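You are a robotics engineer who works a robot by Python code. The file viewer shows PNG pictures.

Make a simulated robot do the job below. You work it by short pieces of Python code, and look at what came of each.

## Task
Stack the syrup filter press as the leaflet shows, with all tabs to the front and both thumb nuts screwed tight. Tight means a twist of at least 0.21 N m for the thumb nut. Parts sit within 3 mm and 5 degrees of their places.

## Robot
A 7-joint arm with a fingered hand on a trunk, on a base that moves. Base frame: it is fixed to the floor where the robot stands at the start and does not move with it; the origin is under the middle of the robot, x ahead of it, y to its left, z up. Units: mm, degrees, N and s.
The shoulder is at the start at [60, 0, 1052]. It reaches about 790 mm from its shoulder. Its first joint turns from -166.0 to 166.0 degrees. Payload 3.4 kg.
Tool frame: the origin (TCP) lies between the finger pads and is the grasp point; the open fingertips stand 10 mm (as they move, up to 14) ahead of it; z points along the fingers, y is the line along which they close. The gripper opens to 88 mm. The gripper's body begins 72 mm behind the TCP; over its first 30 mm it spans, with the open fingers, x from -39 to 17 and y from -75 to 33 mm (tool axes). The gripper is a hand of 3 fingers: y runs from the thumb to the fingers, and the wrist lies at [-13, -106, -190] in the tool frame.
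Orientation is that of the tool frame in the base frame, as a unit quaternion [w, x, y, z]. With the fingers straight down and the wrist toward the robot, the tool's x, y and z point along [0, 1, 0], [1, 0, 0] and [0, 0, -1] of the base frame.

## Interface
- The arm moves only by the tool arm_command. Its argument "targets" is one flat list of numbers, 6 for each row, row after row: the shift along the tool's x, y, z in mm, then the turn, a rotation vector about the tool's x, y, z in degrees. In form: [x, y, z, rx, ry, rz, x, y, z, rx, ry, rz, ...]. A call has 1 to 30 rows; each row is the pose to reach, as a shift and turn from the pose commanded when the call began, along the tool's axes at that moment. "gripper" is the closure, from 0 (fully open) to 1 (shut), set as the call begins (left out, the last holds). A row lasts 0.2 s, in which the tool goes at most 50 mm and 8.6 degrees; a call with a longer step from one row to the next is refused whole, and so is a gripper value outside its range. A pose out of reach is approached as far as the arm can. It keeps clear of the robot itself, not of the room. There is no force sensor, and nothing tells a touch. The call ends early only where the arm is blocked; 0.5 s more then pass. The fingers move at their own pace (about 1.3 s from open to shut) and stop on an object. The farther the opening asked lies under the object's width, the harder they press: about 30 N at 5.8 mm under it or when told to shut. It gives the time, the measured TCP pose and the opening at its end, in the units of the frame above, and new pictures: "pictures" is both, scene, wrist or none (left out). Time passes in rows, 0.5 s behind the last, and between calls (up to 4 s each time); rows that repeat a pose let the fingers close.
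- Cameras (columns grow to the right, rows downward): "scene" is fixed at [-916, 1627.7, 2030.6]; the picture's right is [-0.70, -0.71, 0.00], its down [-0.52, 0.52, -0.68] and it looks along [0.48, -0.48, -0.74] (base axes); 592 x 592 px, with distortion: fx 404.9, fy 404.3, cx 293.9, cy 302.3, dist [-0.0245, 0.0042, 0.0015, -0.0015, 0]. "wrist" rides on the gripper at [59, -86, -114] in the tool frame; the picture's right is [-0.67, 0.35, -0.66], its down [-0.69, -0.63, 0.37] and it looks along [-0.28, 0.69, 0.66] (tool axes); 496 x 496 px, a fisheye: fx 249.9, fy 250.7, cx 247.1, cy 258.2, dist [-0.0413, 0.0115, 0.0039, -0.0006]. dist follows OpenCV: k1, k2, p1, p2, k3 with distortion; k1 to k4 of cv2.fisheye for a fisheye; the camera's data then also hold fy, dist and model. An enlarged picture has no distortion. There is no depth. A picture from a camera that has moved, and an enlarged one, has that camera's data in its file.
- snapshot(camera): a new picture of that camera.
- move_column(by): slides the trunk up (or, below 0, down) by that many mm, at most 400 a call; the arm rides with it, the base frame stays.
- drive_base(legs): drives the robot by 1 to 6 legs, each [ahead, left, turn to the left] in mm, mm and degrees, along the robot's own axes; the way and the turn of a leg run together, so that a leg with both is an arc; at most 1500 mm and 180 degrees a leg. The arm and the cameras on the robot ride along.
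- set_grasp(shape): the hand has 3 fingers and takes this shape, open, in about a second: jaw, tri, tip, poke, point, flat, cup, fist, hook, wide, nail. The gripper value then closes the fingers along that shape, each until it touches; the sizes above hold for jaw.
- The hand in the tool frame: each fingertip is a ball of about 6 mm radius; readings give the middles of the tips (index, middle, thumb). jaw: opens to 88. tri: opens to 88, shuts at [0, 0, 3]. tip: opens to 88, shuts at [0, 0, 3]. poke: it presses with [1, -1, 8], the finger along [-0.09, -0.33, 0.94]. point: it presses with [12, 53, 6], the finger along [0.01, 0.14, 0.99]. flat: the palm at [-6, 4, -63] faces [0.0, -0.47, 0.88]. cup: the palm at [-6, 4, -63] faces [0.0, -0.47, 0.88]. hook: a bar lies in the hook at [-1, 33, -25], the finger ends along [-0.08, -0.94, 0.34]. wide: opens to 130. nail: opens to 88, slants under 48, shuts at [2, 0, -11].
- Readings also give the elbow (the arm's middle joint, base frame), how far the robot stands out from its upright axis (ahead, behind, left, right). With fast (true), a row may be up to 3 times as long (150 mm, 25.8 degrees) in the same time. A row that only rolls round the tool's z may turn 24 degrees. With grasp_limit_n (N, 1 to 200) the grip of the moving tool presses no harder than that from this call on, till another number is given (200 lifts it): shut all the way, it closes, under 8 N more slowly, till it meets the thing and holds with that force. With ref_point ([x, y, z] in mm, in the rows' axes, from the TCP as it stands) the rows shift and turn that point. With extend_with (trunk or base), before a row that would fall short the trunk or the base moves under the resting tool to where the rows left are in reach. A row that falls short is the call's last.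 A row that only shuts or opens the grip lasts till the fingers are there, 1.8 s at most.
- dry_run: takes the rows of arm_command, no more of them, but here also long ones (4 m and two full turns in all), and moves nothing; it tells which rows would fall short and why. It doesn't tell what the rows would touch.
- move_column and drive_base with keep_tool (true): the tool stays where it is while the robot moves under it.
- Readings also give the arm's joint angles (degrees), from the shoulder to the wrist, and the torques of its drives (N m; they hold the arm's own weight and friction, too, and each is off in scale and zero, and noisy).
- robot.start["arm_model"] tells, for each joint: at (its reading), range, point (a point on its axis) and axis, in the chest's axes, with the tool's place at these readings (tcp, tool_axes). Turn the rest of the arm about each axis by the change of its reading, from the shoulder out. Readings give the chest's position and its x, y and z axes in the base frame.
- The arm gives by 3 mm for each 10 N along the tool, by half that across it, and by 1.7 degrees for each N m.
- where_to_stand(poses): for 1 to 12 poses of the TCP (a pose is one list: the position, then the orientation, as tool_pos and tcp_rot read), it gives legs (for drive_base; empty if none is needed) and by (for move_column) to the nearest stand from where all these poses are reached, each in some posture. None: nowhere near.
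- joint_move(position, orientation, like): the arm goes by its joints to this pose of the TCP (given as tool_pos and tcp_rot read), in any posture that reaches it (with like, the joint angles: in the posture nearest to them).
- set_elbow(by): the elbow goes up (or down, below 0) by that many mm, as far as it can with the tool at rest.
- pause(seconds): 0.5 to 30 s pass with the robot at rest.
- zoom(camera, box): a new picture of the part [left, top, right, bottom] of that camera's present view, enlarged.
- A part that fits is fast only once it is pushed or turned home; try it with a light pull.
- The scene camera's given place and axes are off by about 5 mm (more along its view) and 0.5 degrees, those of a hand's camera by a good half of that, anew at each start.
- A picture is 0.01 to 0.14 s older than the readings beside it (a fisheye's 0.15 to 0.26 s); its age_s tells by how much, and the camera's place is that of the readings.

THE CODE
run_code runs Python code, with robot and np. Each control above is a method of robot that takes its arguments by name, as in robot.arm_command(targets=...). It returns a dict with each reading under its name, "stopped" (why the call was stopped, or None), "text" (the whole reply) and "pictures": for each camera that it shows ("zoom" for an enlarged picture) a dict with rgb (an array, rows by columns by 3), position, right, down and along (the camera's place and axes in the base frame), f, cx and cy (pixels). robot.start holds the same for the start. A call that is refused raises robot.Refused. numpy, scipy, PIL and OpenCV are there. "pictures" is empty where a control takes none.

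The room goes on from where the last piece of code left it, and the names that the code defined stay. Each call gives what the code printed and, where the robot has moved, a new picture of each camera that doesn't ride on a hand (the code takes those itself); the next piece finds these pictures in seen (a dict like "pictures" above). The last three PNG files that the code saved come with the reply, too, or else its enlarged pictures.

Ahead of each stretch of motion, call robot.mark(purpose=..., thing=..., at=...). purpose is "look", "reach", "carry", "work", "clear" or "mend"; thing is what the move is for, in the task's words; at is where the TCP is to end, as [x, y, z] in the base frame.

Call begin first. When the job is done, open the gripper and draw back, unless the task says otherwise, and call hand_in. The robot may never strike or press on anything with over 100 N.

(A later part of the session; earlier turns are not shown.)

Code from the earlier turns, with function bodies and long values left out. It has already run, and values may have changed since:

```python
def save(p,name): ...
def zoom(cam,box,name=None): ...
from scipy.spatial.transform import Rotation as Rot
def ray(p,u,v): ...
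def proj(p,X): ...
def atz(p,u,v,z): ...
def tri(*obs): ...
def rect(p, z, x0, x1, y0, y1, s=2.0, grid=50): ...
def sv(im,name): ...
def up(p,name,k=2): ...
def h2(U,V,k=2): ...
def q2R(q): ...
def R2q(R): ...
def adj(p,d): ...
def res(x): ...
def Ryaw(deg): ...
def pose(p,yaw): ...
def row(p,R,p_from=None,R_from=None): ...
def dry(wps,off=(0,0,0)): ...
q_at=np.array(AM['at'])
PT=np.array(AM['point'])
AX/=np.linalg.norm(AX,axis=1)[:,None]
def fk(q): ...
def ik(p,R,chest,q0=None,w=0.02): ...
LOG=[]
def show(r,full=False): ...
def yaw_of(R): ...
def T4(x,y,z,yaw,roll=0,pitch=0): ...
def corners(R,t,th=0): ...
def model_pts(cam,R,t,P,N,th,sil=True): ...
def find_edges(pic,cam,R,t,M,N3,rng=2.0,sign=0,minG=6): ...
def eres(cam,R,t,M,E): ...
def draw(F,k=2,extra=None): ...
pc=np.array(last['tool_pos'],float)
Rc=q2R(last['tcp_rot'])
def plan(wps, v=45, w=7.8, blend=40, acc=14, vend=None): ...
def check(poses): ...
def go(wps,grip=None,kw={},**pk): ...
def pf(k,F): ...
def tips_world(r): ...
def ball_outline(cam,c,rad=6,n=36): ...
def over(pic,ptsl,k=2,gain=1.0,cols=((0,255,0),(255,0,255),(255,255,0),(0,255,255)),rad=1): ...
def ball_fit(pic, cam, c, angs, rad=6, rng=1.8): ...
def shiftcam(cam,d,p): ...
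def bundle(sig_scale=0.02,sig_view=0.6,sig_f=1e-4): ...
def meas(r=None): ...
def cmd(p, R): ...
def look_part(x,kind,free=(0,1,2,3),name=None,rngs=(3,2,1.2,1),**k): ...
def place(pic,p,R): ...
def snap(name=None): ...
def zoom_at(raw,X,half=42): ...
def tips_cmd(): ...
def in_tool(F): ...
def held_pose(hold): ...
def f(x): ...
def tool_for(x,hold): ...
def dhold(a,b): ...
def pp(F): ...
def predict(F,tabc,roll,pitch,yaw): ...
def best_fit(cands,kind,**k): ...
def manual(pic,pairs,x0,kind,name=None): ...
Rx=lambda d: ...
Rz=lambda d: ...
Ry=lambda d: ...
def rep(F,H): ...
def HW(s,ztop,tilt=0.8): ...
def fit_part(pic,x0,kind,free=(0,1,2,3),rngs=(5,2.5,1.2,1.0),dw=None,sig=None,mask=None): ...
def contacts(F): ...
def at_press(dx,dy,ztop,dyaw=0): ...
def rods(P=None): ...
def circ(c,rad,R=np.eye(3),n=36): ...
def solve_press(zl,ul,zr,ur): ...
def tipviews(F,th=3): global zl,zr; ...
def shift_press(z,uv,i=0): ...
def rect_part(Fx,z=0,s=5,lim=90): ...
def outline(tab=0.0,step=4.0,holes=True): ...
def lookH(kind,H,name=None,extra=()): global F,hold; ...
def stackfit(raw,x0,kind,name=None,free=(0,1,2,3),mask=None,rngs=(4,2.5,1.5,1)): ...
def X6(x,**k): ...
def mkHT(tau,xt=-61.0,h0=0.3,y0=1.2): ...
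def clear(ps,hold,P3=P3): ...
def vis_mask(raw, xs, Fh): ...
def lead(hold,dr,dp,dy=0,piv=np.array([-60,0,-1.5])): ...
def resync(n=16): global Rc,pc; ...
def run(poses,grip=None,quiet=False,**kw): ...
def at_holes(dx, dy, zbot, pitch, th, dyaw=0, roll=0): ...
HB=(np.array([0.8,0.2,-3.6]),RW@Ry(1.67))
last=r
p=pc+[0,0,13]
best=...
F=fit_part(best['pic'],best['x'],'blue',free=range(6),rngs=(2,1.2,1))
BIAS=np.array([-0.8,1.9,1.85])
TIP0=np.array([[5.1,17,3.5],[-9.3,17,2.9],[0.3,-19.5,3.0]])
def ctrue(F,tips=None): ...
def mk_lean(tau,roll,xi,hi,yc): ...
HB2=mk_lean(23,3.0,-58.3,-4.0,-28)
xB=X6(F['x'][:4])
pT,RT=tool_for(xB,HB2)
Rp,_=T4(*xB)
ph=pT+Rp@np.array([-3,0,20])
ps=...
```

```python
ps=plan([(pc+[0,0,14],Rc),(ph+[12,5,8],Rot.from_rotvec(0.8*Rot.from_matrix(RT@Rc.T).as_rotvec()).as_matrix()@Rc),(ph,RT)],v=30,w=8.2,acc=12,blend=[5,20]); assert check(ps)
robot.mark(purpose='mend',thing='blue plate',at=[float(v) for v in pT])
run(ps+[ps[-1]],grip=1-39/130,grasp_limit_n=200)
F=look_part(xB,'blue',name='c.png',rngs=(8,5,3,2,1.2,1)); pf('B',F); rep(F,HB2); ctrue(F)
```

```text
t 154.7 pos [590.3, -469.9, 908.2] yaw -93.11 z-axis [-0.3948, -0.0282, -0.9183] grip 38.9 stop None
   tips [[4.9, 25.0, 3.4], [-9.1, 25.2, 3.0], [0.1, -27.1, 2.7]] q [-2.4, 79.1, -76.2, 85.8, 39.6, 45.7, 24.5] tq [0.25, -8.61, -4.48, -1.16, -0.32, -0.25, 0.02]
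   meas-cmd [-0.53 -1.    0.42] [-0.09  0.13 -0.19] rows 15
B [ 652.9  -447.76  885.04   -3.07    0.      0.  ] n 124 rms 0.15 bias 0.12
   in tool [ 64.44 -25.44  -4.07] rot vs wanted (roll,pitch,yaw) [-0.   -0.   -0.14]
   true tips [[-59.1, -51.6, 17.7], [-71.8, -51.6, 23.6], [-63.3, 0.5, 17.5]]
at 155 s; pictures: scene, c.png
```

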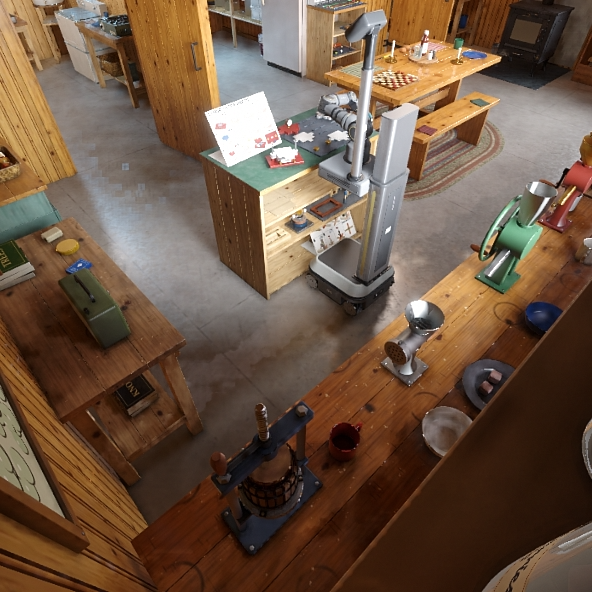

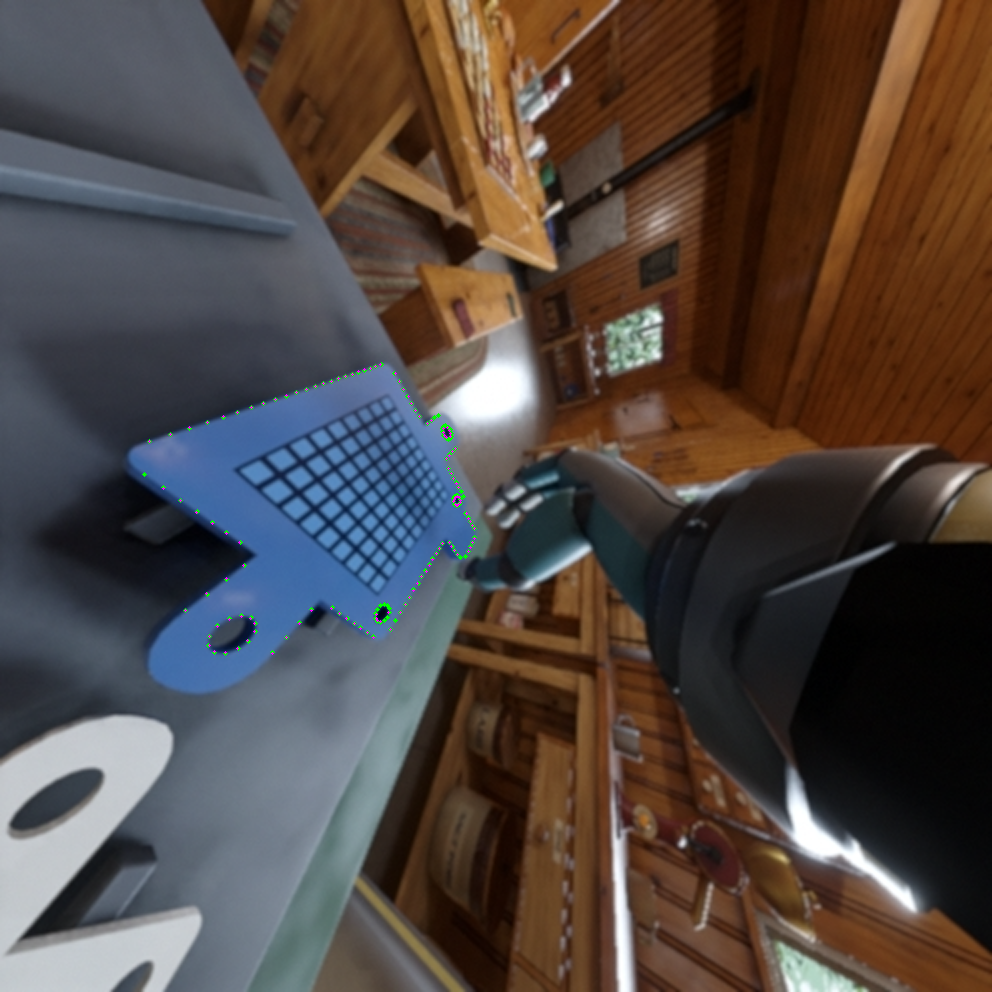

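```python
_CP=np.array([[50,50,0],[50,-50,0],[-50,50,0],[-50,-50,0],[0,81,0],[0,-81,0],[9,77,0],[-9,77,0],[-76,0,0],[-76,-30,0],[-76,30,0]],float)
def corners(R,t): return (R@_CP.T).T+t
F=look_part(F['x'],'blue',rngs=(3,2,1.2,1)); pf('B',F); ctrue(F); print([l for l in last['text'].split('\n') if 'elbow' in l])
pT,RT=tool_for(F['x'],HB2); Rp,_=T4(*F['x'])
ps=plan([(pT+Rp@np.array([-2.5,0,7]),RT),(pT+Rp@np.array([-0.8,0,0.3]),RT)],v=10,acc=6,blend=4)
run(ps+[ps[-1]])
F=look_part(F['x'],'blue',name='c.png'); pf('B',F); rep(F,HB2); ctrue(F)
```

```text
B [ 652.89 -447.66  885.2    -3.07    0.      0.  ] n 124 rms 0.18 bias 0.12
   true tips [[-59.0, -51.7, 17.6], [-71.8, -51.6, 23.4], [-63.3, 0.4, 17.3]]
['elbow: [574.7, -63.7, 1144.1]']
t 155.8 pos [590.0, -471.9, 887.2] yaw -93.00 z-axis [-0.3948, -0.0286, -0.9183] grip 38.9 stop None
   tips [[4.9, 25.0, 3.4], [-9.1, 25.2, 3.0], [0.1, -27.1, 2.7]] q [-1.6, 81.0, -74.5, 85.2, 40.2, 44.1, 25.8] tq [-0.74, -8.76, -4.09, -0.23, -0.26, -0.42, 0.02]
   meas-cmd [-0.58 -0.87  0.09] [-0.06  0.13  0.06] rows 5
B [ 653.58 -446.97  884.1    -2.69    0.      0.  ] n 112 rms 0.19 bias 0.12
   in tool [ 57.33 -27.51 -22.64] rot vs wanted (roll,pitch,yaw) [ 0.   -0.    0.38]
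   true tips [[-60.3, -54.2, -2.0], [-73.0, -54.0, 3.8], [-64.1, -2.0, -2.2]]
at 156 s; pictures: scene, c.png
```

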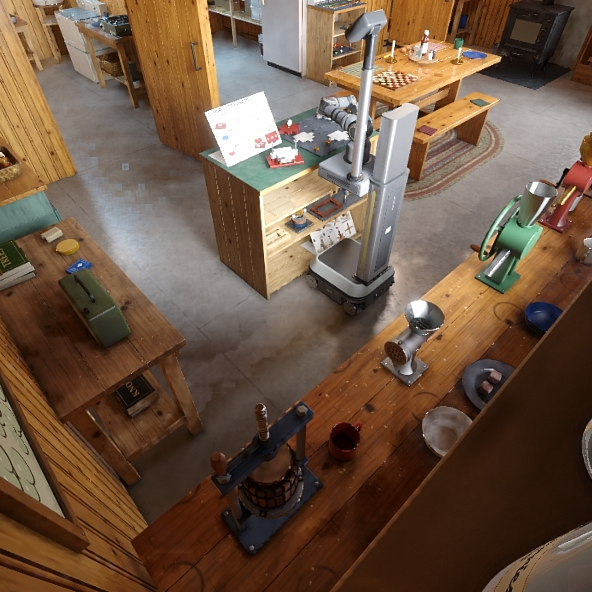

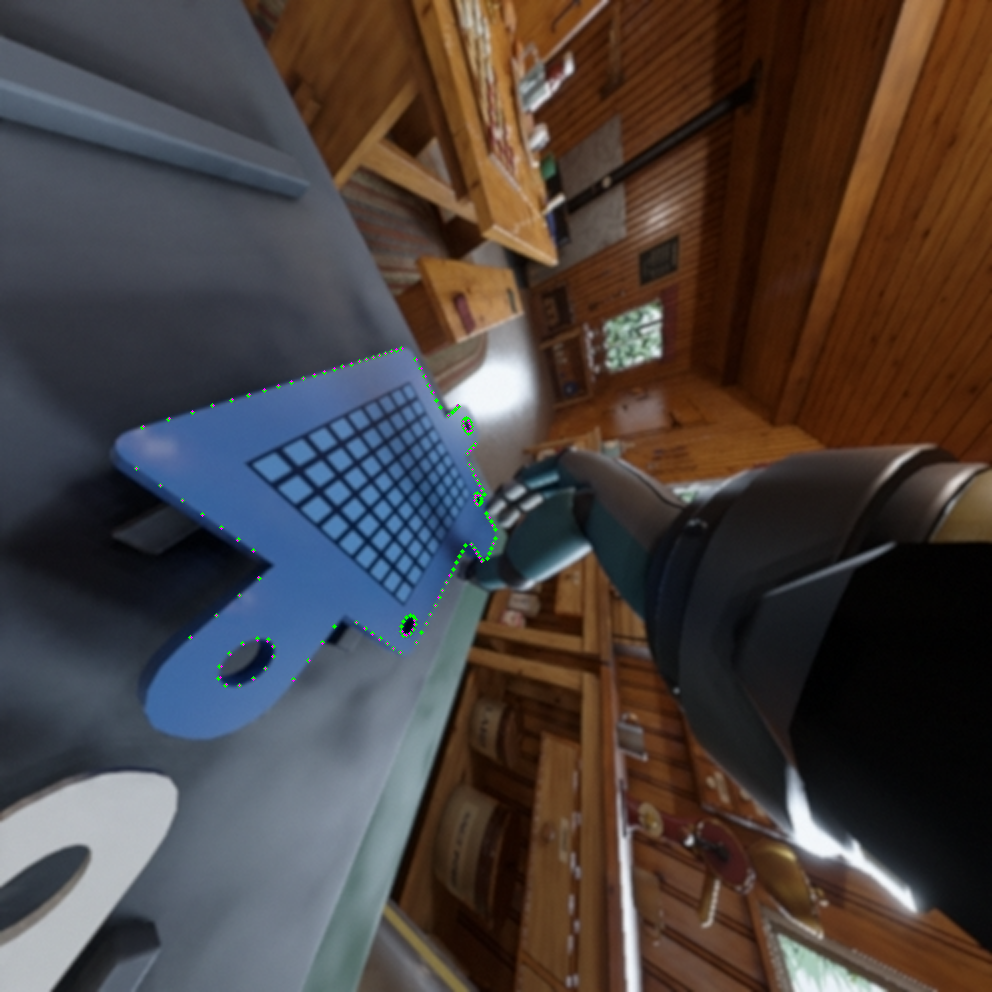

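```python
def zoom_at(raw,X,half=42):
    uv=proj(raw,X); c=(uv.max(0)+uv.min(0))/2; h=max(half,(uv.max(0)-uv.min(0)).max()/2+4); c0=np.array([247.,258.])
    for k in range(12):
        b=[int(np.clip(round(v),0,496)) for v in [c[0]-h,c[1]-h,c[0]+h,c[1]+h]]
        z=dict(robot.zoom(camera='wrist',box=b)['pictures']['zoom'])
        if z['f']>330 or h<60: break
        d=c0-c; c=c+np.sign(d)*np.minimum(np.abs(d),4); h-=5
    for k in ('position','right','down','along'): z[k]=raw[k]
    return z
F=look_part(F['x'],'blue',name='c.png',rngs=(3,2,1.2,1)); pf('B',F); rep(F,HB2); ctrue(F); print(F['pic']['f'])
F6=fit_part(F['pic'],F['x'],'blue',free=range(6),rngs=(2,1.2,1)); pf('B6',F6); ctrue(F6)
```

```text
B [ 653.32 -446.91  884.23   -2.75    0.      0.  ] n 122 rms 0.17 bias 0.12
   in tool [ 57.04 -27.55 -22.65] rot vs wanted (roll,pitch,yaw) [0.   0.   0.31]
   true tips [[-59.9, -54.3, -2.1], [-72.7, -54.1, 3.7], [-63.8, -2.1, -2.4]]
330.4
B6 [ 653.3  -446.91  884.35   -2.78    0.12   -0.18] n 125 rms 0.15 bias 0.12
   true tips [[-59.9, -54.3, -2.0], [-72.6, -54.2, 3.9], [-63.8, -2.2, -2.3]]
at 156 s; pictures: c.png
```

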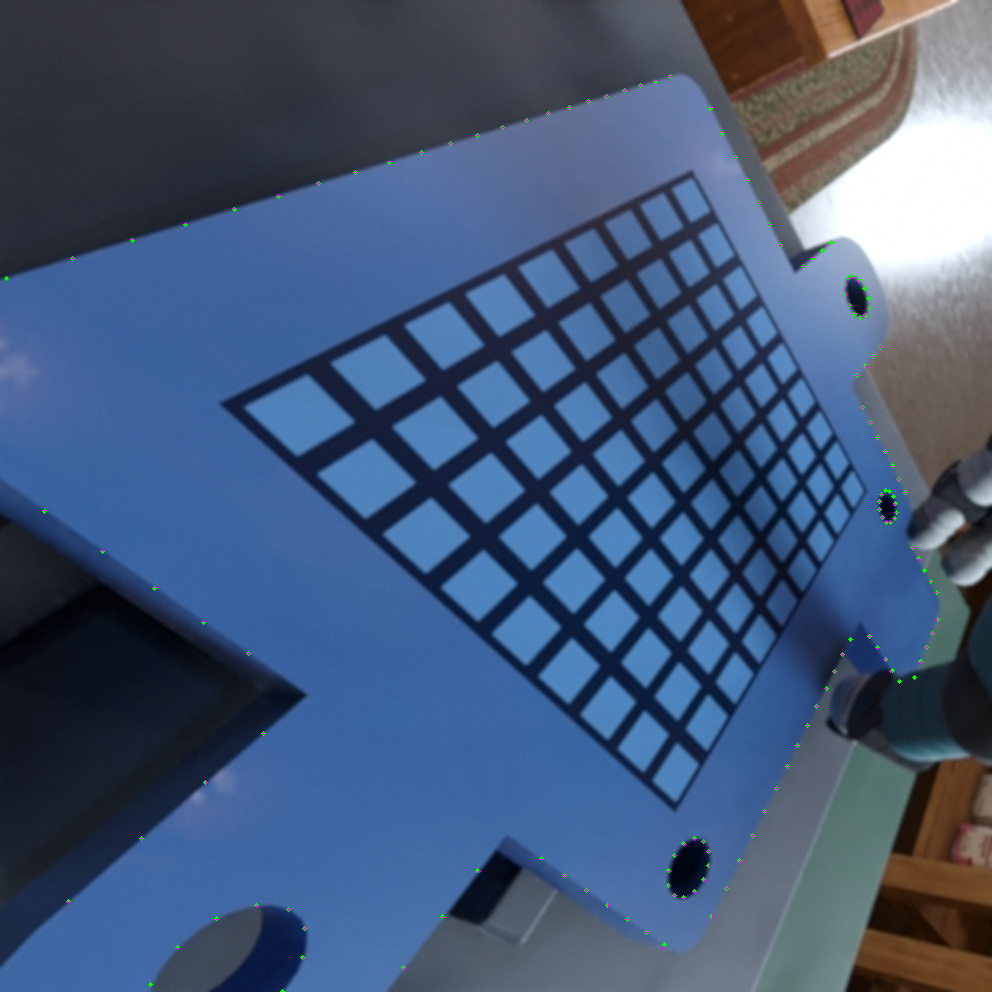

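```python
pT,RT=tool_for(F['x'],HB2); pT=pT+[0.2,-0.3,-0.1]; print(pT-pc)
run([(pT,Rc)],quiet=True)
run([(pT,Rc)]*3,grip=1.0,grasp_limit_n=12)
hold=in_tool(F); lookH('blue',HB2,'c.png'); ctrue(F)
```

```text
[ 1.56  0.07 -1.37]
t 157.8 pos [591.5, -470.8, 887.1] yaw -93.00 z-axis [-0.3948, -0.0286, -0.9183] grip 24.2 stop None
   tips [[6.0, 17.2, 2.6], [-10.3, 17.2, 2.9], [-0.1, -17.8, 2.0]] q [-1.6, 81.3, -74.4, 84.8, 40.2, 44.1, 26.2] tq [-0.74, -8.89, -4.2, -0.79, -0.19, -0.43, 0.03]
   meas-cmd [-0.64  0.16  1.37] [-0.06  0.13  0.06] rows 3
blue [ 653.19 -447.52  885.59   -2.91    0.19   -0.14] n 115 rms 0.17 bias 0.12
   in tool [ 54.47 -26.64 -24.49] rot vs wanted (roll,pitch,yaw) [ 0.19 -0.14  0.15]
   tips in part frame [[-55.3, -44.0, -3.4], [-70.4, -43.6, 2.7], [-60.6, -8.8, -2.4]]
   true tips [[-56.8, -45.9, -4.7], [-71.9, -45.5, 1.4], [-62.1, -10.8, -3.7]]
at 158 s; pictures: scene, c.png
```

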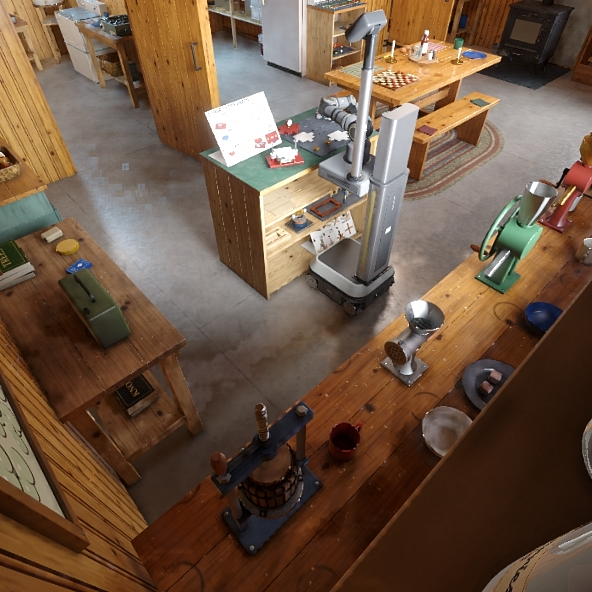

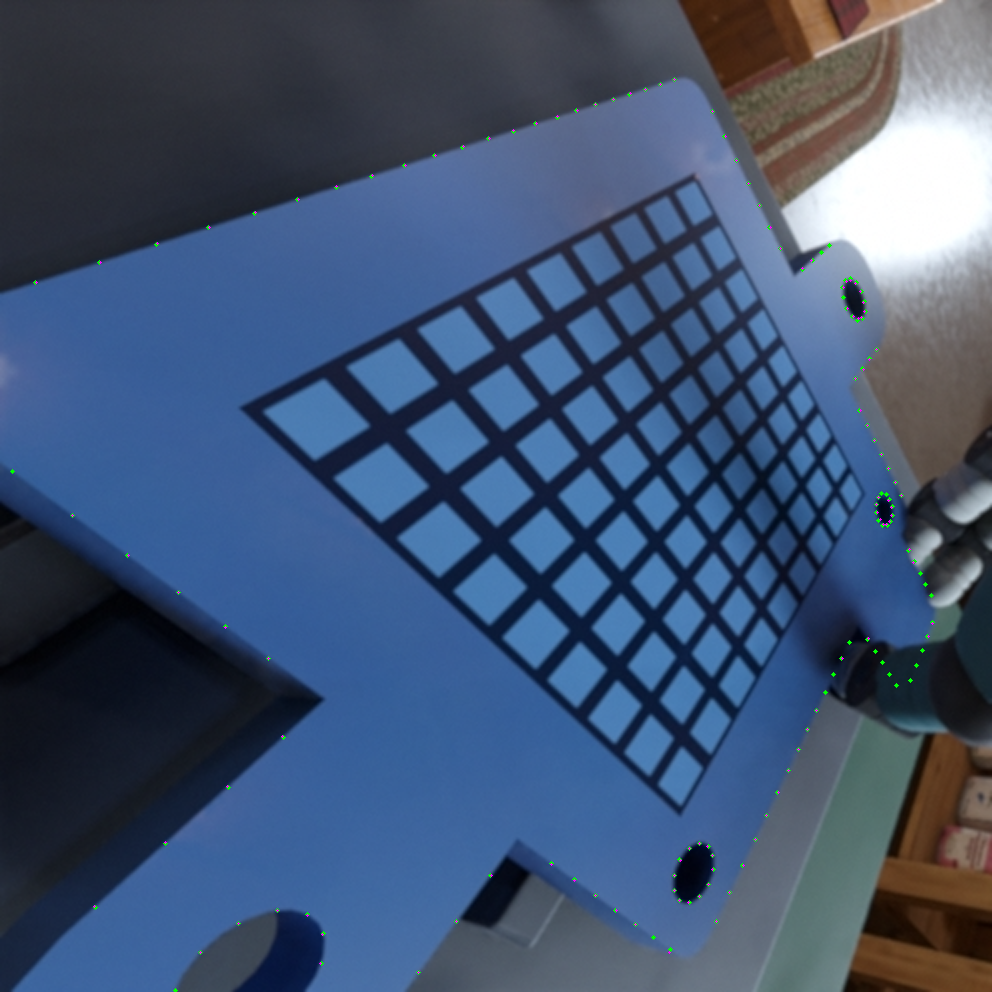

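```python
run([(pc.copy(),Rc)]*2,grip=1.0,grasp_limit_n=22)
lookH('blue',HB2); ctrue(F)
p=pc+[0,0,14]
robot.mark(purpose='carry',thing='blue plate',at=[float(v) for v in p])
ps=plan([(p,Rc)],v=7,acc=5); run(ps+[ps[-1]])
def lookHs(kind,H,name=None,dps=(0,3,6,9,-3),piv=np.array([-60,0,-3.])):
    global F,hold
    c=[np.array(held_pose(lead(hold,0,d,0,piv))) for d in dps]; F=best_fit(c,kind); pf(kind,F); rep(F,H); ctrue(F); hold=in_tool(F)
    if name: sv(draw(F),name)
lookHs('blue',HB2,'c.png')
```

```text
t 158.4 pos [591.4, -471.0, 887.4] yaw -92.96 z-axis [-0.3931, -0.0326, -0.9189] grip 21.6 stop None
   tips [[6.2, 15.8, 2.9], [-9.2, 17.1, 2.7], [-0.1, -17.8, 2.0]] q [-1.6, 81.3, -74.5, 84.8, 40.2, 44.2, 26.2] tq [-0.99, -8.64, -3.88, -1.39, -0.13, -0.19, 0.01]
   meas-cmd [-0.74 -0.04  1.67] [-0.29  0.02  0.11] rows 2
blue [ 653.56 -447.25  885.44   -2.82    0.27   -0.2 ] n 106 rms 0.15 bias 0.12
   in tool [ 54.86 -26.94 -24.49] rot vs wanted (roll,pitch,yaw) [ 0.27 -0.2   0.25]
   tips in part frame [[-55.7, -42.8, -3.6], [-69.8, -43.7, 2.8], [-61.0, -9.0, -2.2]]
   true tips [[-57.2, -44.8, -4.8], [-71.2, -45.6, 1.5], [-62.5, -11.0, -3.4]]
t 159.6 pos [592.7, -471.2, 900.8] yaw -93.13 z-axis [-0.3965, -0.0262, -0.9176] grip 21.5 stop None
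   tips [[4.9, 17.2, 3.8], [-9.2, 17.1, 2.7], [-0.1, -17.8, 2.0]] q [-1.7, 79.9, -75.3, 84.6, 39.3, 45.4, 25.6] tq [-0.1, -9.33, -4.75, -0.83, -0.36, -0.52, 0.01]
   meas-cmd [ 0.56 -0.24  1.07] [ 0.03  0.23 -0.08] rows 4
blue [ 653.42 -447.39  891.12   -2.99   -0.21    7.19] n 105 rms 0.16 bias 0.12
   in tool [ 57.98 -27.23 -16.79] rot vs wanted (roll,pitch,yaw) [-0.22  7.19  0.09]
   true tips [[-58.3, -46.1, -4.7], [-71.6, -45.7, 0.2], [-62.4, -11.0, -3.3]]
at 160 s; pictures: scene, c.png
```

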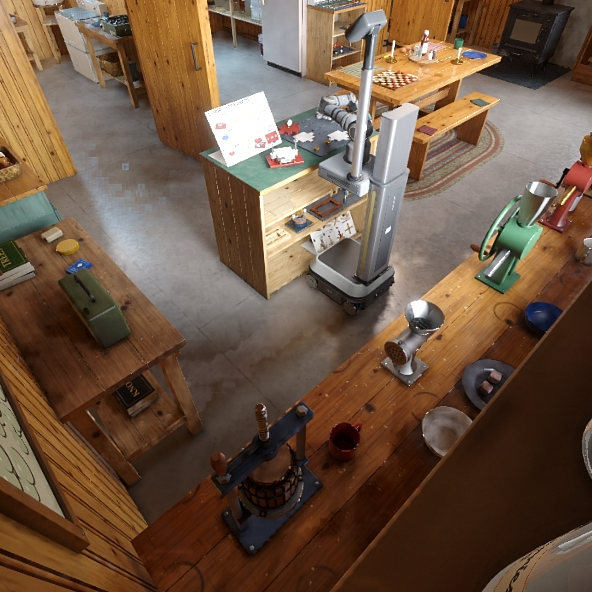

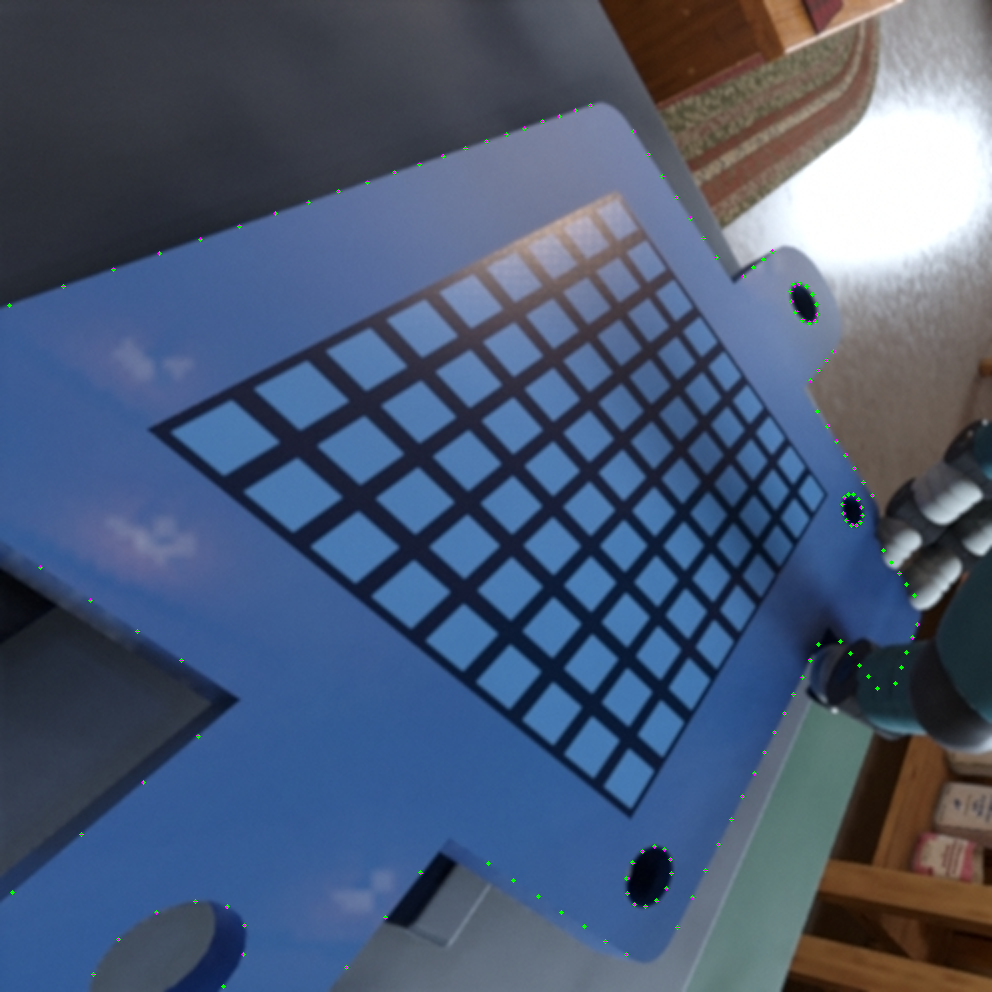

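```python
x=X6(F['x'],pitch=0,roll=0); x[2]+=12
p,R=tool_for(x,hold)
ps=plan([(p,R)],v=7,w=2.5,acc=5); run(ps+[ps[-1]])
lookHs('blue',HB2,'c.png')
```

```text
t 161.1 pos [593.1, -471.5, 904.3] yaw -93.43 z-axis [-0.2725, -0.0305, -0.9617] grip 21.0 stop None
   tips [[4.1, 17.2, 3.3], [-9.6, 17.2, 3.5], [-0.1, -17.8, 2.0]] q [-2.2, 74.4, -73.3, 90.5, 43.3, 39.2, 22.8] tq [0.06, -9.46, -4.64, -1.24, -0.22, -0.7, 0.0]
   meas-cmd [ 1.57 -0.57  0.23] [-0.04 -0.13  0.01] rows 5
blue [ 653.6  -449.47  892.25   -4.98   -0.6     9.49] n 112 rms 0.15 bias 0.12
   in tool [ 61.25 -25.69  -6.33] rot vs wanted (roll,pitch,yaw) [-0.78 16.68 -1.84]
   true tips [[-58.0, -46.0, -3.2], [-71.7, -46.2, -1.9], [-62.7, -11.1, -2.9]]
at 161 s; pictures: scene, c.png
```

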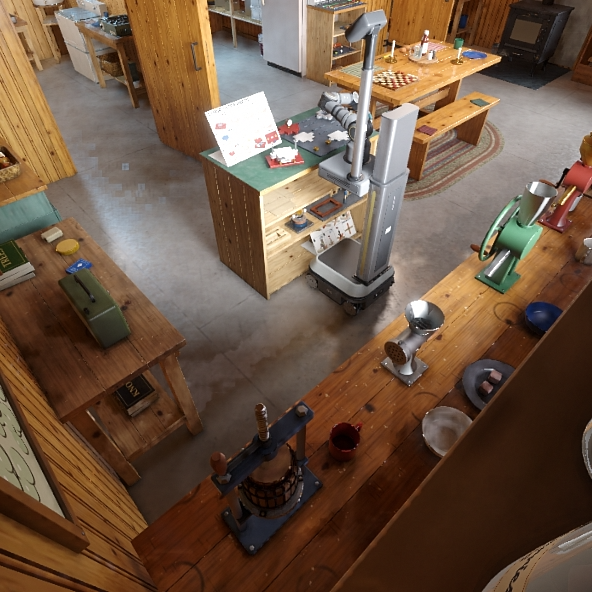

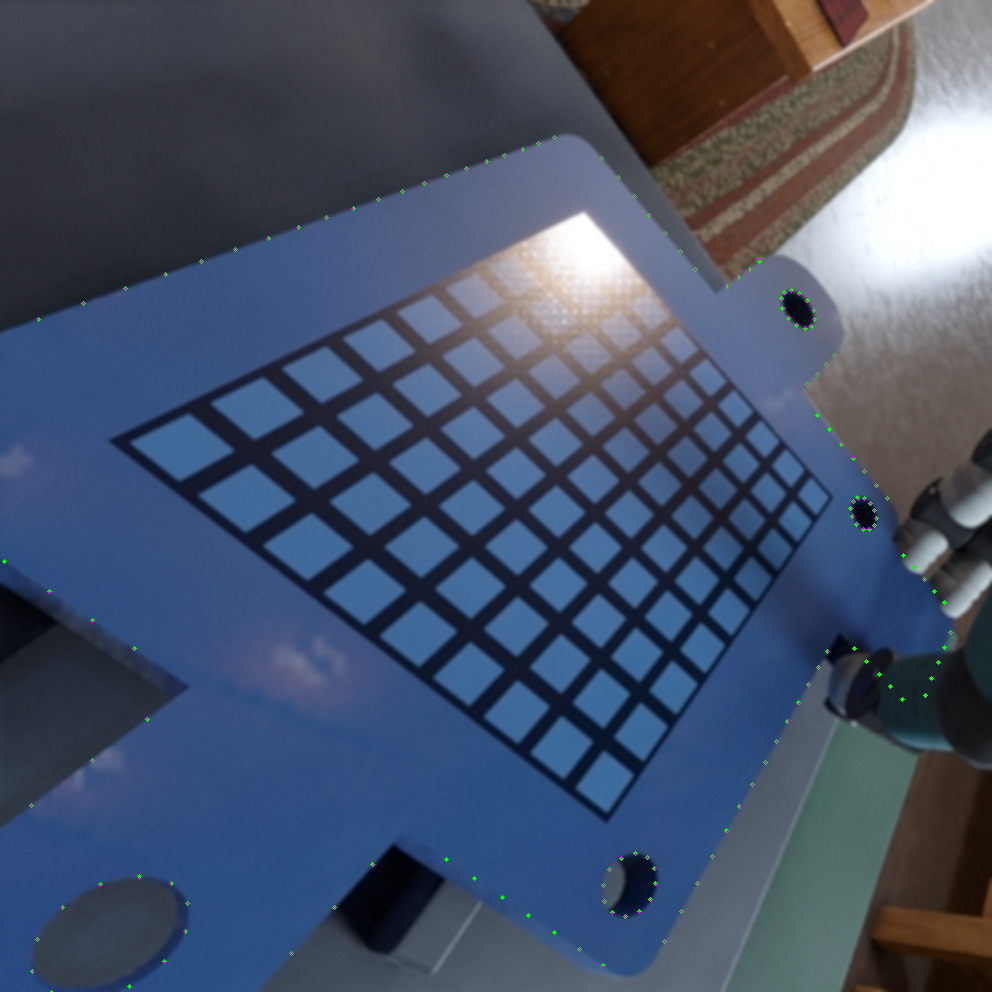

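```python
def frames(q):
    R=np.eye(3);t=np.zeros(3);out=[]
    for i in range(7):
        p=R@PT[i]+t; a=R@AX[i]
        Ri=Rot.from_rotvec(AX[i]*np.radians(q[i]-q_at[i])).as_matrix()
        t=t+R@(PT[i]-Ri@PT[i]); R=R@Ri; out.append((p,a,R.copy(),t.copy()))
    return out
gz=np.array([0,0,1.])
def greg(q):
    fr=frames(q); Y=np.zeros((7,28))
    for k in range(7):
        Rk,tk=fr[k][2],fr[k][3]; ok=Rk@PT[k]+tk
        for j in range(k+1):
            p,a=fr[j][0],fr[j][1]
            Y[j,4*k]=a@np.cross((ok-p)/1000,gz)
            for m in range(3): Y[j,4*k+1+m]=a@np.cross(Rk[:,m],gz)
    return Y
def jac_w(q,off):
    fr=frames(q); P,Rq,_=fk(q); X=P+Rq@np.array(off,float)
    return np.array([a@np.cross((X-p)/1000,gz) for p,a,_,_ in fr])
Q=np.array([r['joint angles'] for r in LOG]); TQ=np.array([r['joint torques'] for r in LOG]); n=len(LOG)
for i in range(44,n): print(i,LOG[i]['clock'],LOG[i]['grip_width'],end=' | ')
print()
contact=[i for i in range(n) if i in (18,19,24,45,46,51,52) ]
idx=lambda c:[i for i in range(n) if abs(LOG[i]['clock']-c)<0.05]
blue=[i for i in range(n) if LOG[i]['clock']>147 and not 152<LOG[i]['clock']<157]
frame=[47,48,49,50]
free=[i for i in range(n) if i not in contact+blue+frame]
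dq=np.vstack([np.zeros(7),np.diff(Q,axis=0)]); S=np.clip(dq/1.0,-1,1)
def design(i):
    return np.c_[greg(Q[i]),np.eye(7),np.diag(S[i])]
sig=np.array([.4,.4,.3,.3,.07,.07,.04])
A=np.vstack([design(i)/sig[:,None] for i in free]); b=np.concatenate([TQ[i]/sig for i in free])
th=np.linalg.lstsq(np.r_[A,1e-2*np.eye(A.shape[1])],np.r_[b,np.zeros(A.shape[1])],rcond=None)[0]
res=lambda i:TQ[i]-design(i)@th
sd=np.std([res(i) for i in free],axis=0); print('sd',sd,'fric',th[-7:])
for i in frame:
    J=jac_w(Q[i],[-1,38,5]); w=J/sd**2; print('frame',i,res(i),J.round(2),'W %.2f +- %.2f'%(w@res(i)/(w@J),1/np.sqrt(w@J)))
for i in blue:
    J=jac_w(Q[i],[20,-10,0]); w=J/sd**2; print('blue',LOG[i]['clock'],res(i),'W %.2f +- %.2f'%(w@res(i)/(w@J),1/np.sqrt(w@J)))
```

```text
44 88.4 32.6 | 45 89.7 9.3 | 46 91.1 6.4 | 47 92.7 6.0 | 48 98.0 6.3 | 49 98.8 6.2 | 50 100.0 6.2 | 51 102.2 5.1 | 52 103.6 39.2 | 53 108.7 39.3 | 54 109.9 39.3 | 55 110.6 32.9 | 56 112.4 24.2 | 57 113.2 24.1 | 58 114.3 21.5 | 59 115.5 21.5 | 60 121.6 0.1 | 61 123.6 37.5 | 62 125.0 37.5 | 63 126.5 21.9 | 64 127.7 19.7 | 65 128.9 19.5 | 66 132.5 19.8 | 67 133.4 19.8 | 68 134.5 19.2 | 69 135.7 19.4 | 70 137.1 20.0 | 71 138.3 20.1 | 72 145.4 112.1 | 73 146.3 112.1 | 74 147.0 112.1 | 75 148.8 93.6 | 76 150.4 60.5 | 77 154.7 38.9 | 78 155.8 38.9 | 79 156.3 38.9 | 80 157.8 24.2 | 81 158.4 21.6 | 82 159.6 21.5 | 83 161.1 21.0 | 
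sd [0.28 0.39 0.16 0.35 0.04 0.08 0.03] fric [0.03 0.02 0.11 0.04 0.02 0.04 0.  ]
frame 47 [ 0.38 -1.35  0.31 -1.31  0.21  0.28  0.01] [-0.   -0.45  0.16 -0.34  0.06  0.03  0.01] W 3.36 +- 0.43
frame 48 [ 0.35 -0.47 -0.04 -1.12 -0.22  0.14 -0.02] [-0.   -0.31  0.1  -0.28 -0.13  0.07  0.01] W 1.68 +- 0.27
frame 49 [-0.46 -0.16 -0.02 -1.58 -0.27  0.38  0.07] [-0.   -0.34  0.1  -0.27 -0.14  0.09  0.01] W 2.23 +- 0.26
frame 50 [-0.14 -0.95  0.38 -0.82 -0.15  0.33  0.05] [-0.   -0.34  0.1  -0.26 -0.13  0.1   0.01] W 1.64 +- 0.26
blue 148.8 [-0.68  2.09 -0.53  2.08 -0.35 -0.01  0.01] W -4.19 +- 0.37
blue 150.4 [-1.34  2.28  0.29  1.53 -0.05 -0.11 -0.03] W -1.97 +- 0.37
blue 157.8 [-0.51 -1.12  0.24  0.15  0.04 -0.16  0.04] W -0.17 +- 0.30
blue 158.4 [-0.76 -0.87  0.58 -0.45  0.1   0.08  0.02] W -1.15 +- 0.30
blue 159.6 [ 0.13 -1.49 -0.23  0.26 -0.11 -0.29  0.03] W 1.26 +- 0.30
blue 161.1 [ 0.31 -2.01 -0.36  0.29 -0.06 -0.32  0.02] W 1.60 +- 0.33
at 161 s; pictures: none, as the robot has not moved
```

```python
TP=np.array([[5.0,17.2,3.3],[-9.4,17.2,3.1],[0.0,-17.8,2.3]])
def spin_hold(hold,ang,A=TP[0]+BIAS,B=TP[2]+BIAS):
    a=(A-B)/np.linalg.norm(A-B); Q_=Rot.from_rotvec(np.radians(ang)*a).as_matrix(); return (A+Q_@(hold[0]-A),Q_@hold[1])
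for ang in (-30,24,28,32,36):
    h=spin_hold(hold,ang); print(ang,((TP+BIAS-h[0])@h[1]).round(1).tolist(),dhold((h[0],np.diag([1.,-1,-1])),h)[1])
h=spin_hold(hold,31)
xL=X6([653.6,-448.5,885.8,-4.5]); p,R=tool_for(xL,h); print(p,R[:,2],yaw_of(R))
ps=plan([(p,R)],v=10,w=5,acc=6); print(len(ps),check(ps))
chest=np.array([257.8,-39.5,1102.7]); print(ik(p,R,chest,np.array(last['joint angles'])))
```

```text
-30 [[-57.1, -46.0, -3.3], [-70.4, -46.0, -8.8], [-62.6, -11.1, -3.2]] [-2.05 23.39 -0.46]
24 [[-57.1, -46.0, -3.3], [-69.5, -45.9, 4.1], [-62.6, -11.1, -3.2]] [  5.96 -30.01  -1.28]
28 [[-57.1, -46.0, -3.3], [-69.0, -45.8, 4.9], [-62.6, -11.1, -3.2]] [  6.55 -33.97  -1.34]
32 [[-57.1, -46.0, -3.3], [-68.4, -45.8, 5.7], [-62.6, -11.1, -3.2]] [  7.13 -37.92  -1.39]
36 [[-57.1, -46.0, -3.3], [-67.7, -45.7, 6.5], [-62.6, -11.1, -3.2]] [  7.71 -41.88  -1.45]
[ 593.16 -470.21  887.09] [-0.61 -0.07 -0.79] -91.0226965176178
6 True
(array([  0.93,  83.08, -69.34,  74.73,  17.93,  51.06,  38.5 ]), np.float64(0.0010169433487383207))
at 161 s; pictures: scene
```

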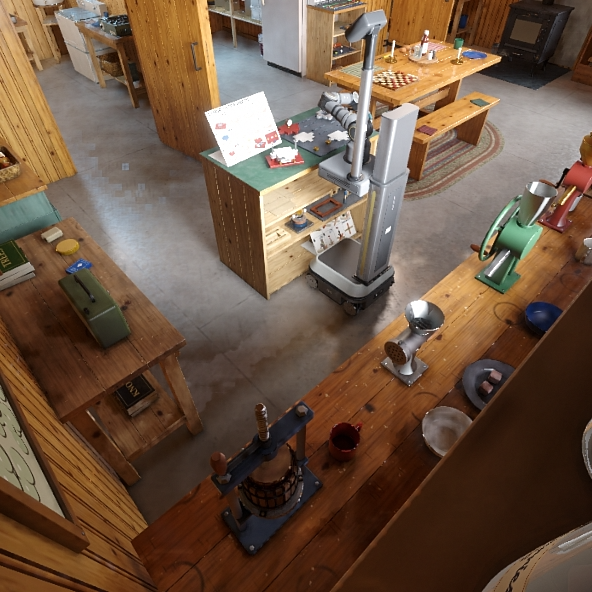

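```python
xL=X6([653.6,-448.8,887.0,-4.7],pitch=2.0); p,R=tool_for(xL,h)
ps=plan([(p,R)],v=10,w=4.5,acc=6); assert check(ps)
robot.mark(purpose='mend',thing='blue plate',at=[float(v) for v in p])
run(ps+[ps[-1]]); hold=h
lookHs('blue',HB2,'c.png')
```

```text
t 163.0 pos [593.8, -471.1, 891.5] yaw -91.30 z-axis [-0.6298, -0.0711, -0.7735] grip 19.9 stop None
   tips [[5.2, 17.4, 2.8], [-9.8, 15.9, 2.6], [-0.1, -17.5, 1.9]] q [-1.0, 91.8, -79.6, 73.0, 32.3, 56.1, 30.9] tq [-0.84, -9.19, -4.14, 0.72, -0.4, -0.09, -0.2]
   meas-cmd [ 0.64 -0.8   1.17] [-0.35 -0.26 -0.26] rows 8
blue [ 653.83 -448.7   886.36   -3.86   -0.01    2.84] n 110 rms 0.19 bias 0.12
   in tool [ 47.74 -22.96 -36.83] rot vs wanted (roll,pitch,yaw) [  3.36 -13.21  -1.48]
   true tips [[-57.5, -45.4, -3.2], [-69.6, -43.5, 5.6], [-62.8, -10.5, -3.1]]
at 163 s; pictures: scene, c.png
```

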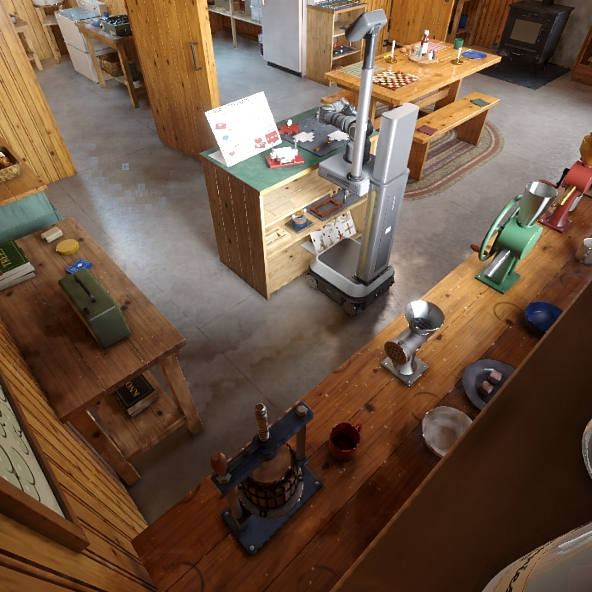

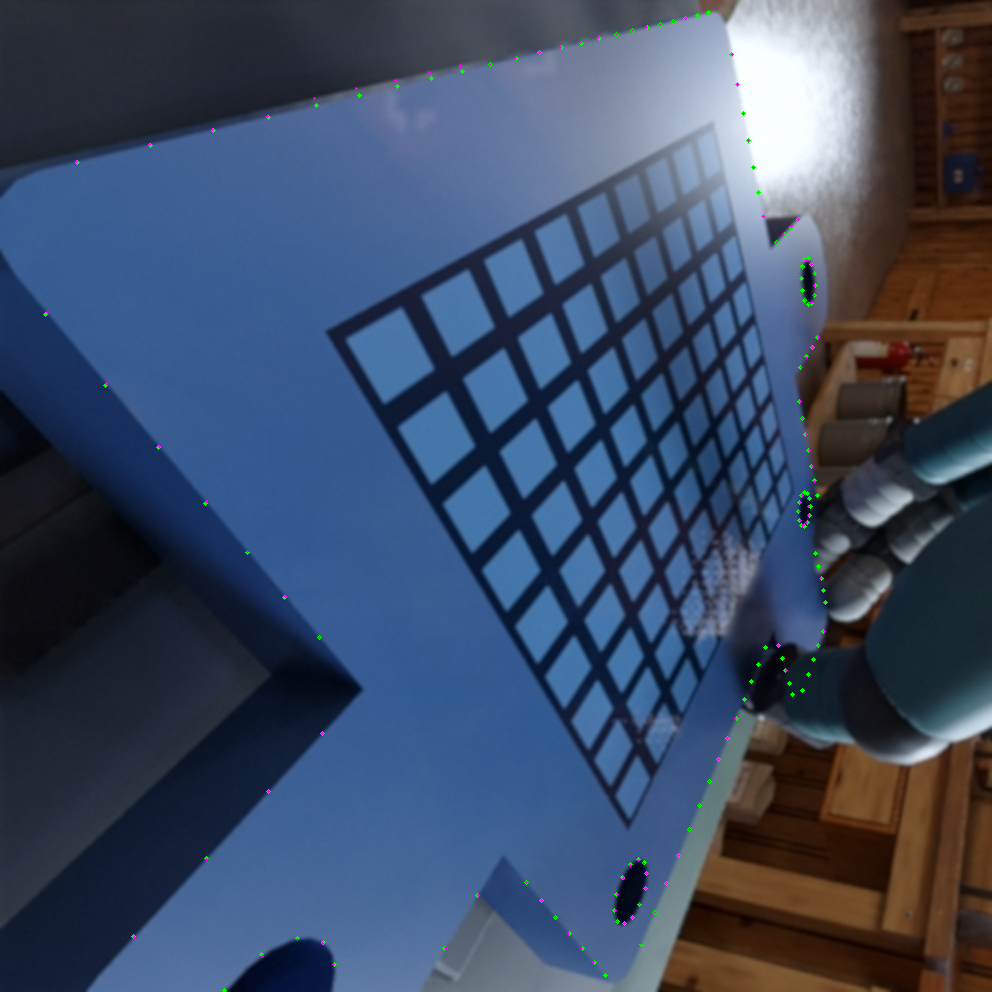

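```python
run([(pc.copy(),Rc)]*3,grip=1.0,grasp_limit_n=200)
lookHs('blue',HB2,'c.png',dps=(0,3,-3))
```

```text
t 164.2 pos [593.8, -471.1, 891.3] yaw -90.91 z-axis [-0.6296, -0.0719, -0.7736] grip 18.1 stop None
   tips [[1.9, 16.2, 3.0], [-8.6, 14.9, 3.6], [-0.1, -17.5, 1.9]] q [-1.0, 91.8, -79.6, 73.0, 32.3, 56.0, 30.6] tq [0.77, -10.19, -4.64, 1.31, -0.56, -0.25, -0.06]
   meas-cmd [ 0.64 -0.8   0.97] [-0.09 -0.24  0.13] rows 3
blue [ 653.35 -449.15  887.48   -4.42    0.05    1.94] n 99 rms 0.17 bias 0.12
   in tool [ 46.7  -22.39 -37.36] rot vs wanted (roll,pitch,yaw) [  3.49 -14.1   -2.06]
   true tips [[-59.5, -44.3, -1.7], [-68.3, -42.9, 4.0], [-62.3, -10.7, -3.2]]
at 164 s; pictures: scene, c.png
```

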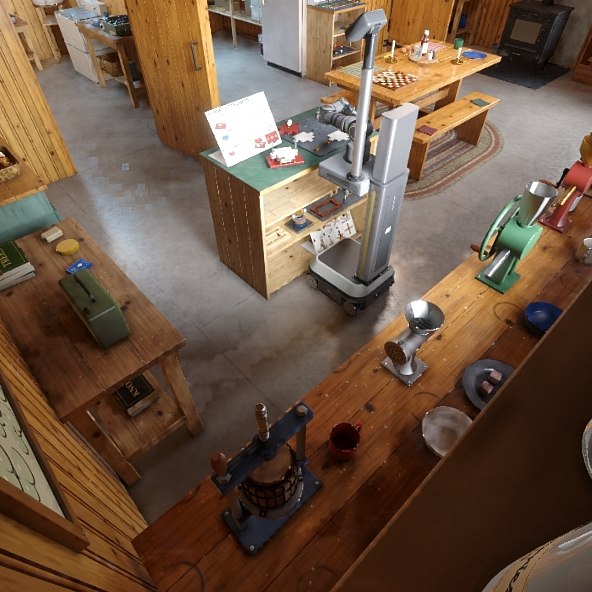

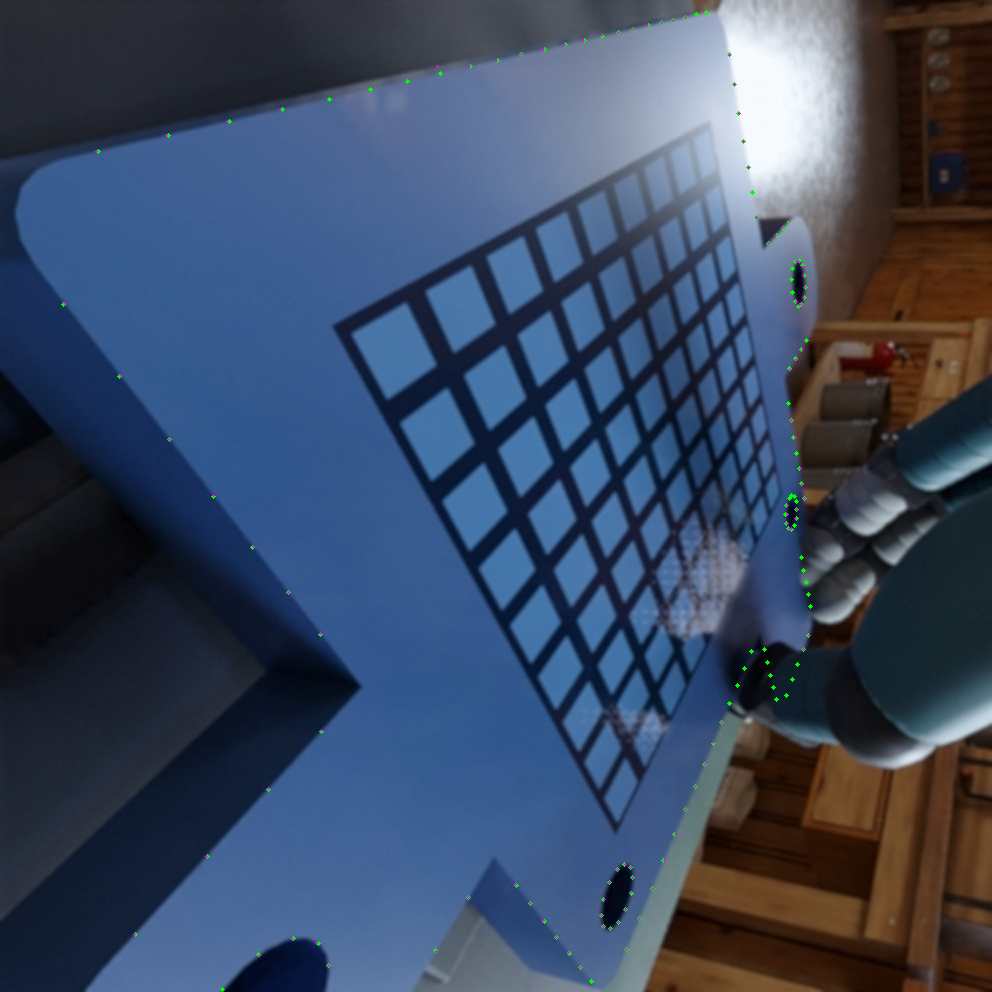

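```python
h=spin_hold(hold,-8)
xL=X6(F['x'],pitch=-2,roll=0); xL[2]+=14; p,R=tool_for(xL,h)
ps=plan([(p,R)],v=7,w=3.5,acc=5); assert check(ps)
robot.mark(purpose='carry',thing='blue plate',at=[float(v) for v in p])
run(ps+[ps[-1]]); hold=h
lookHs('blue',HB2,'c.png',dps=(0,3,6,9,12,-3,-6))
```

```text
t 166.0 pos [592.9, -471.8, 901.7] yaw -92.02 z-axis [-0.4584, -0.0664, -0.8862] grip 9.5 stop None
   tips [[3.3, 1.9, 0.6], [-9.2, 7.9, 1.8], [-3.2, 1.4, -3.4]] q [-3.1, 83.8, -77.2, 83.3, 37.9, 46.8, 27.3] tq [-0.02, -9.53, -4.19, -0.38, -0.29, -0.25, -0.05]
   meas-cmd [ 0.45 -1.45  1.19] [ 0.05 -0.11  0.21] rows 6
blue [ 647.35 -454.28  880.15    1.2    -4.1     6.35] n 40 rms 0.15 bias 0.12
   in tool [ 56.73 -20.    -8.31] rot vs wanted (roll,pitch,yaw) [-2.06  1.92  3.91]
   true tips [[-56.0, -19.8, 9.9], [-68.4, -24.9, 13.4], [-60.5, -18.9, 16.0]]
at 166 s; pictures: scene, c.png
```

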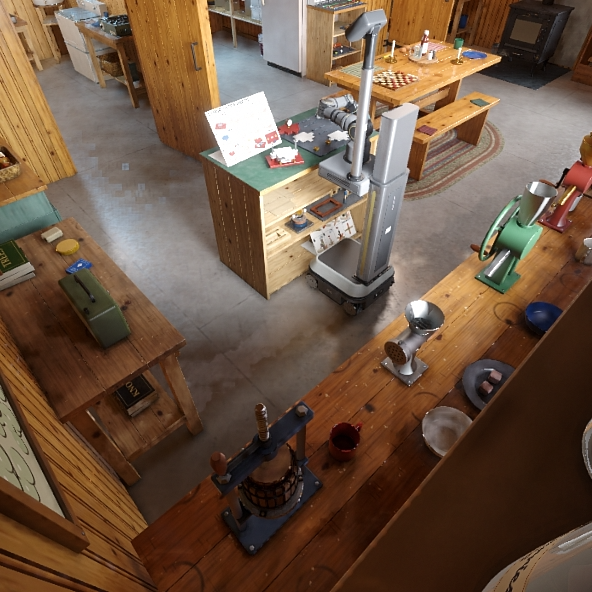

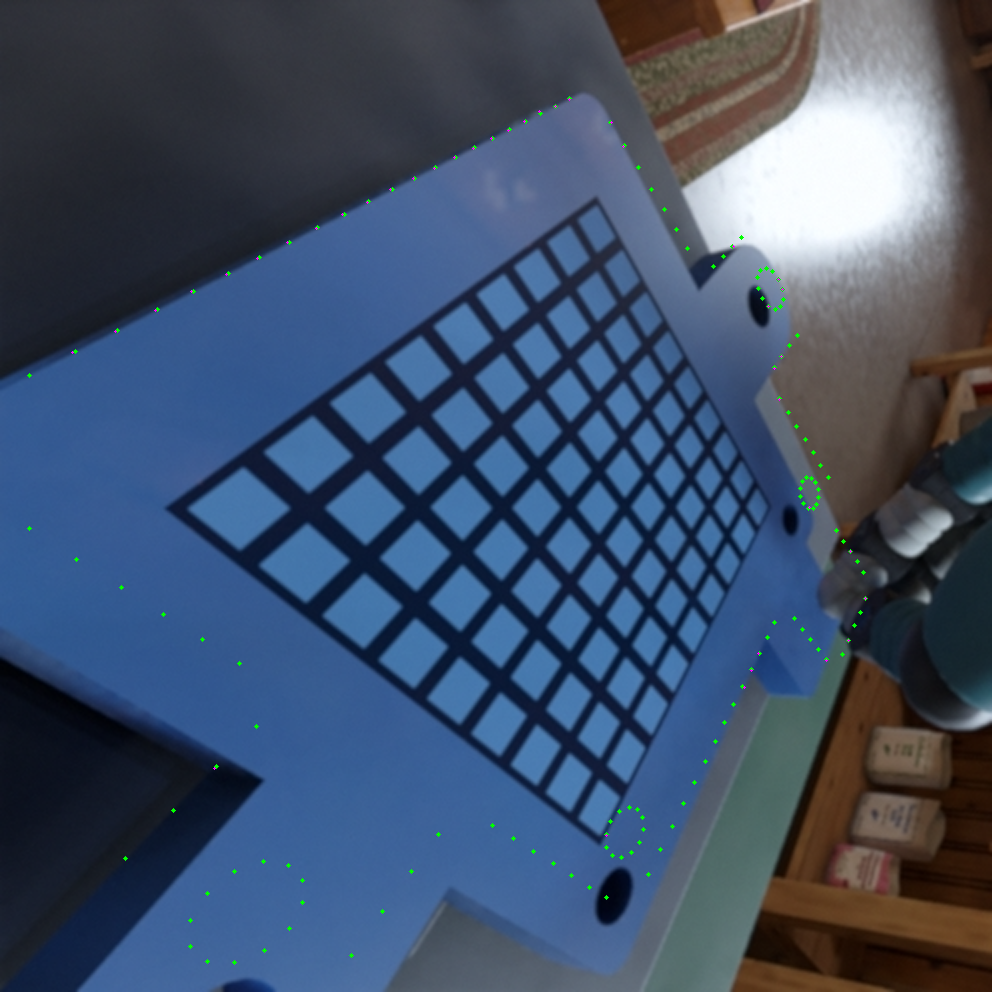

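```python
def refind(x0,kind,dxs=(0,-5,5),dys=(0,-6,6),dyaws=(0,5,-5),name=None):
    raw=snap(); pic=zoom_at(raw,corners(*T4(*X6(x0)))); best=None
    for dx in dxs:
        for dy in dys:
            for da in dyaws:
                try:
                    Fq=fit_part(pic,X6(x0)+[dx,dy,0,da,0,0],kind,rngs=(10,6,3,2,1.2,1))
                    if best is None or Fq['n']>best['n']: best=Fq
                except Exception as e: pass
    Fq=fit_part(pic,best['x'],kind,free=range(6),rngs=(2,1.2,1)); Fq['raw']=raw; pf(kind,Fq)
    if name: sv(draw(Fq),name)
    return Fq
F=refind([654,-446,885.5,0],'blue',name='c.png'); ctrue(F); up(F['raw'],'a.png')
```

```text
blue [ 647.53 -444.95  885.74    1.27    0.16   -0.  ] n 115 rms 0.15 bias 0.12
   true tips [[-54.8, -28.3, 11.9], [-66.8, -33.1, 17.1], [-58.7, -26.9, 18.3]]
at 166 s; pictures: c.png, a.png
```

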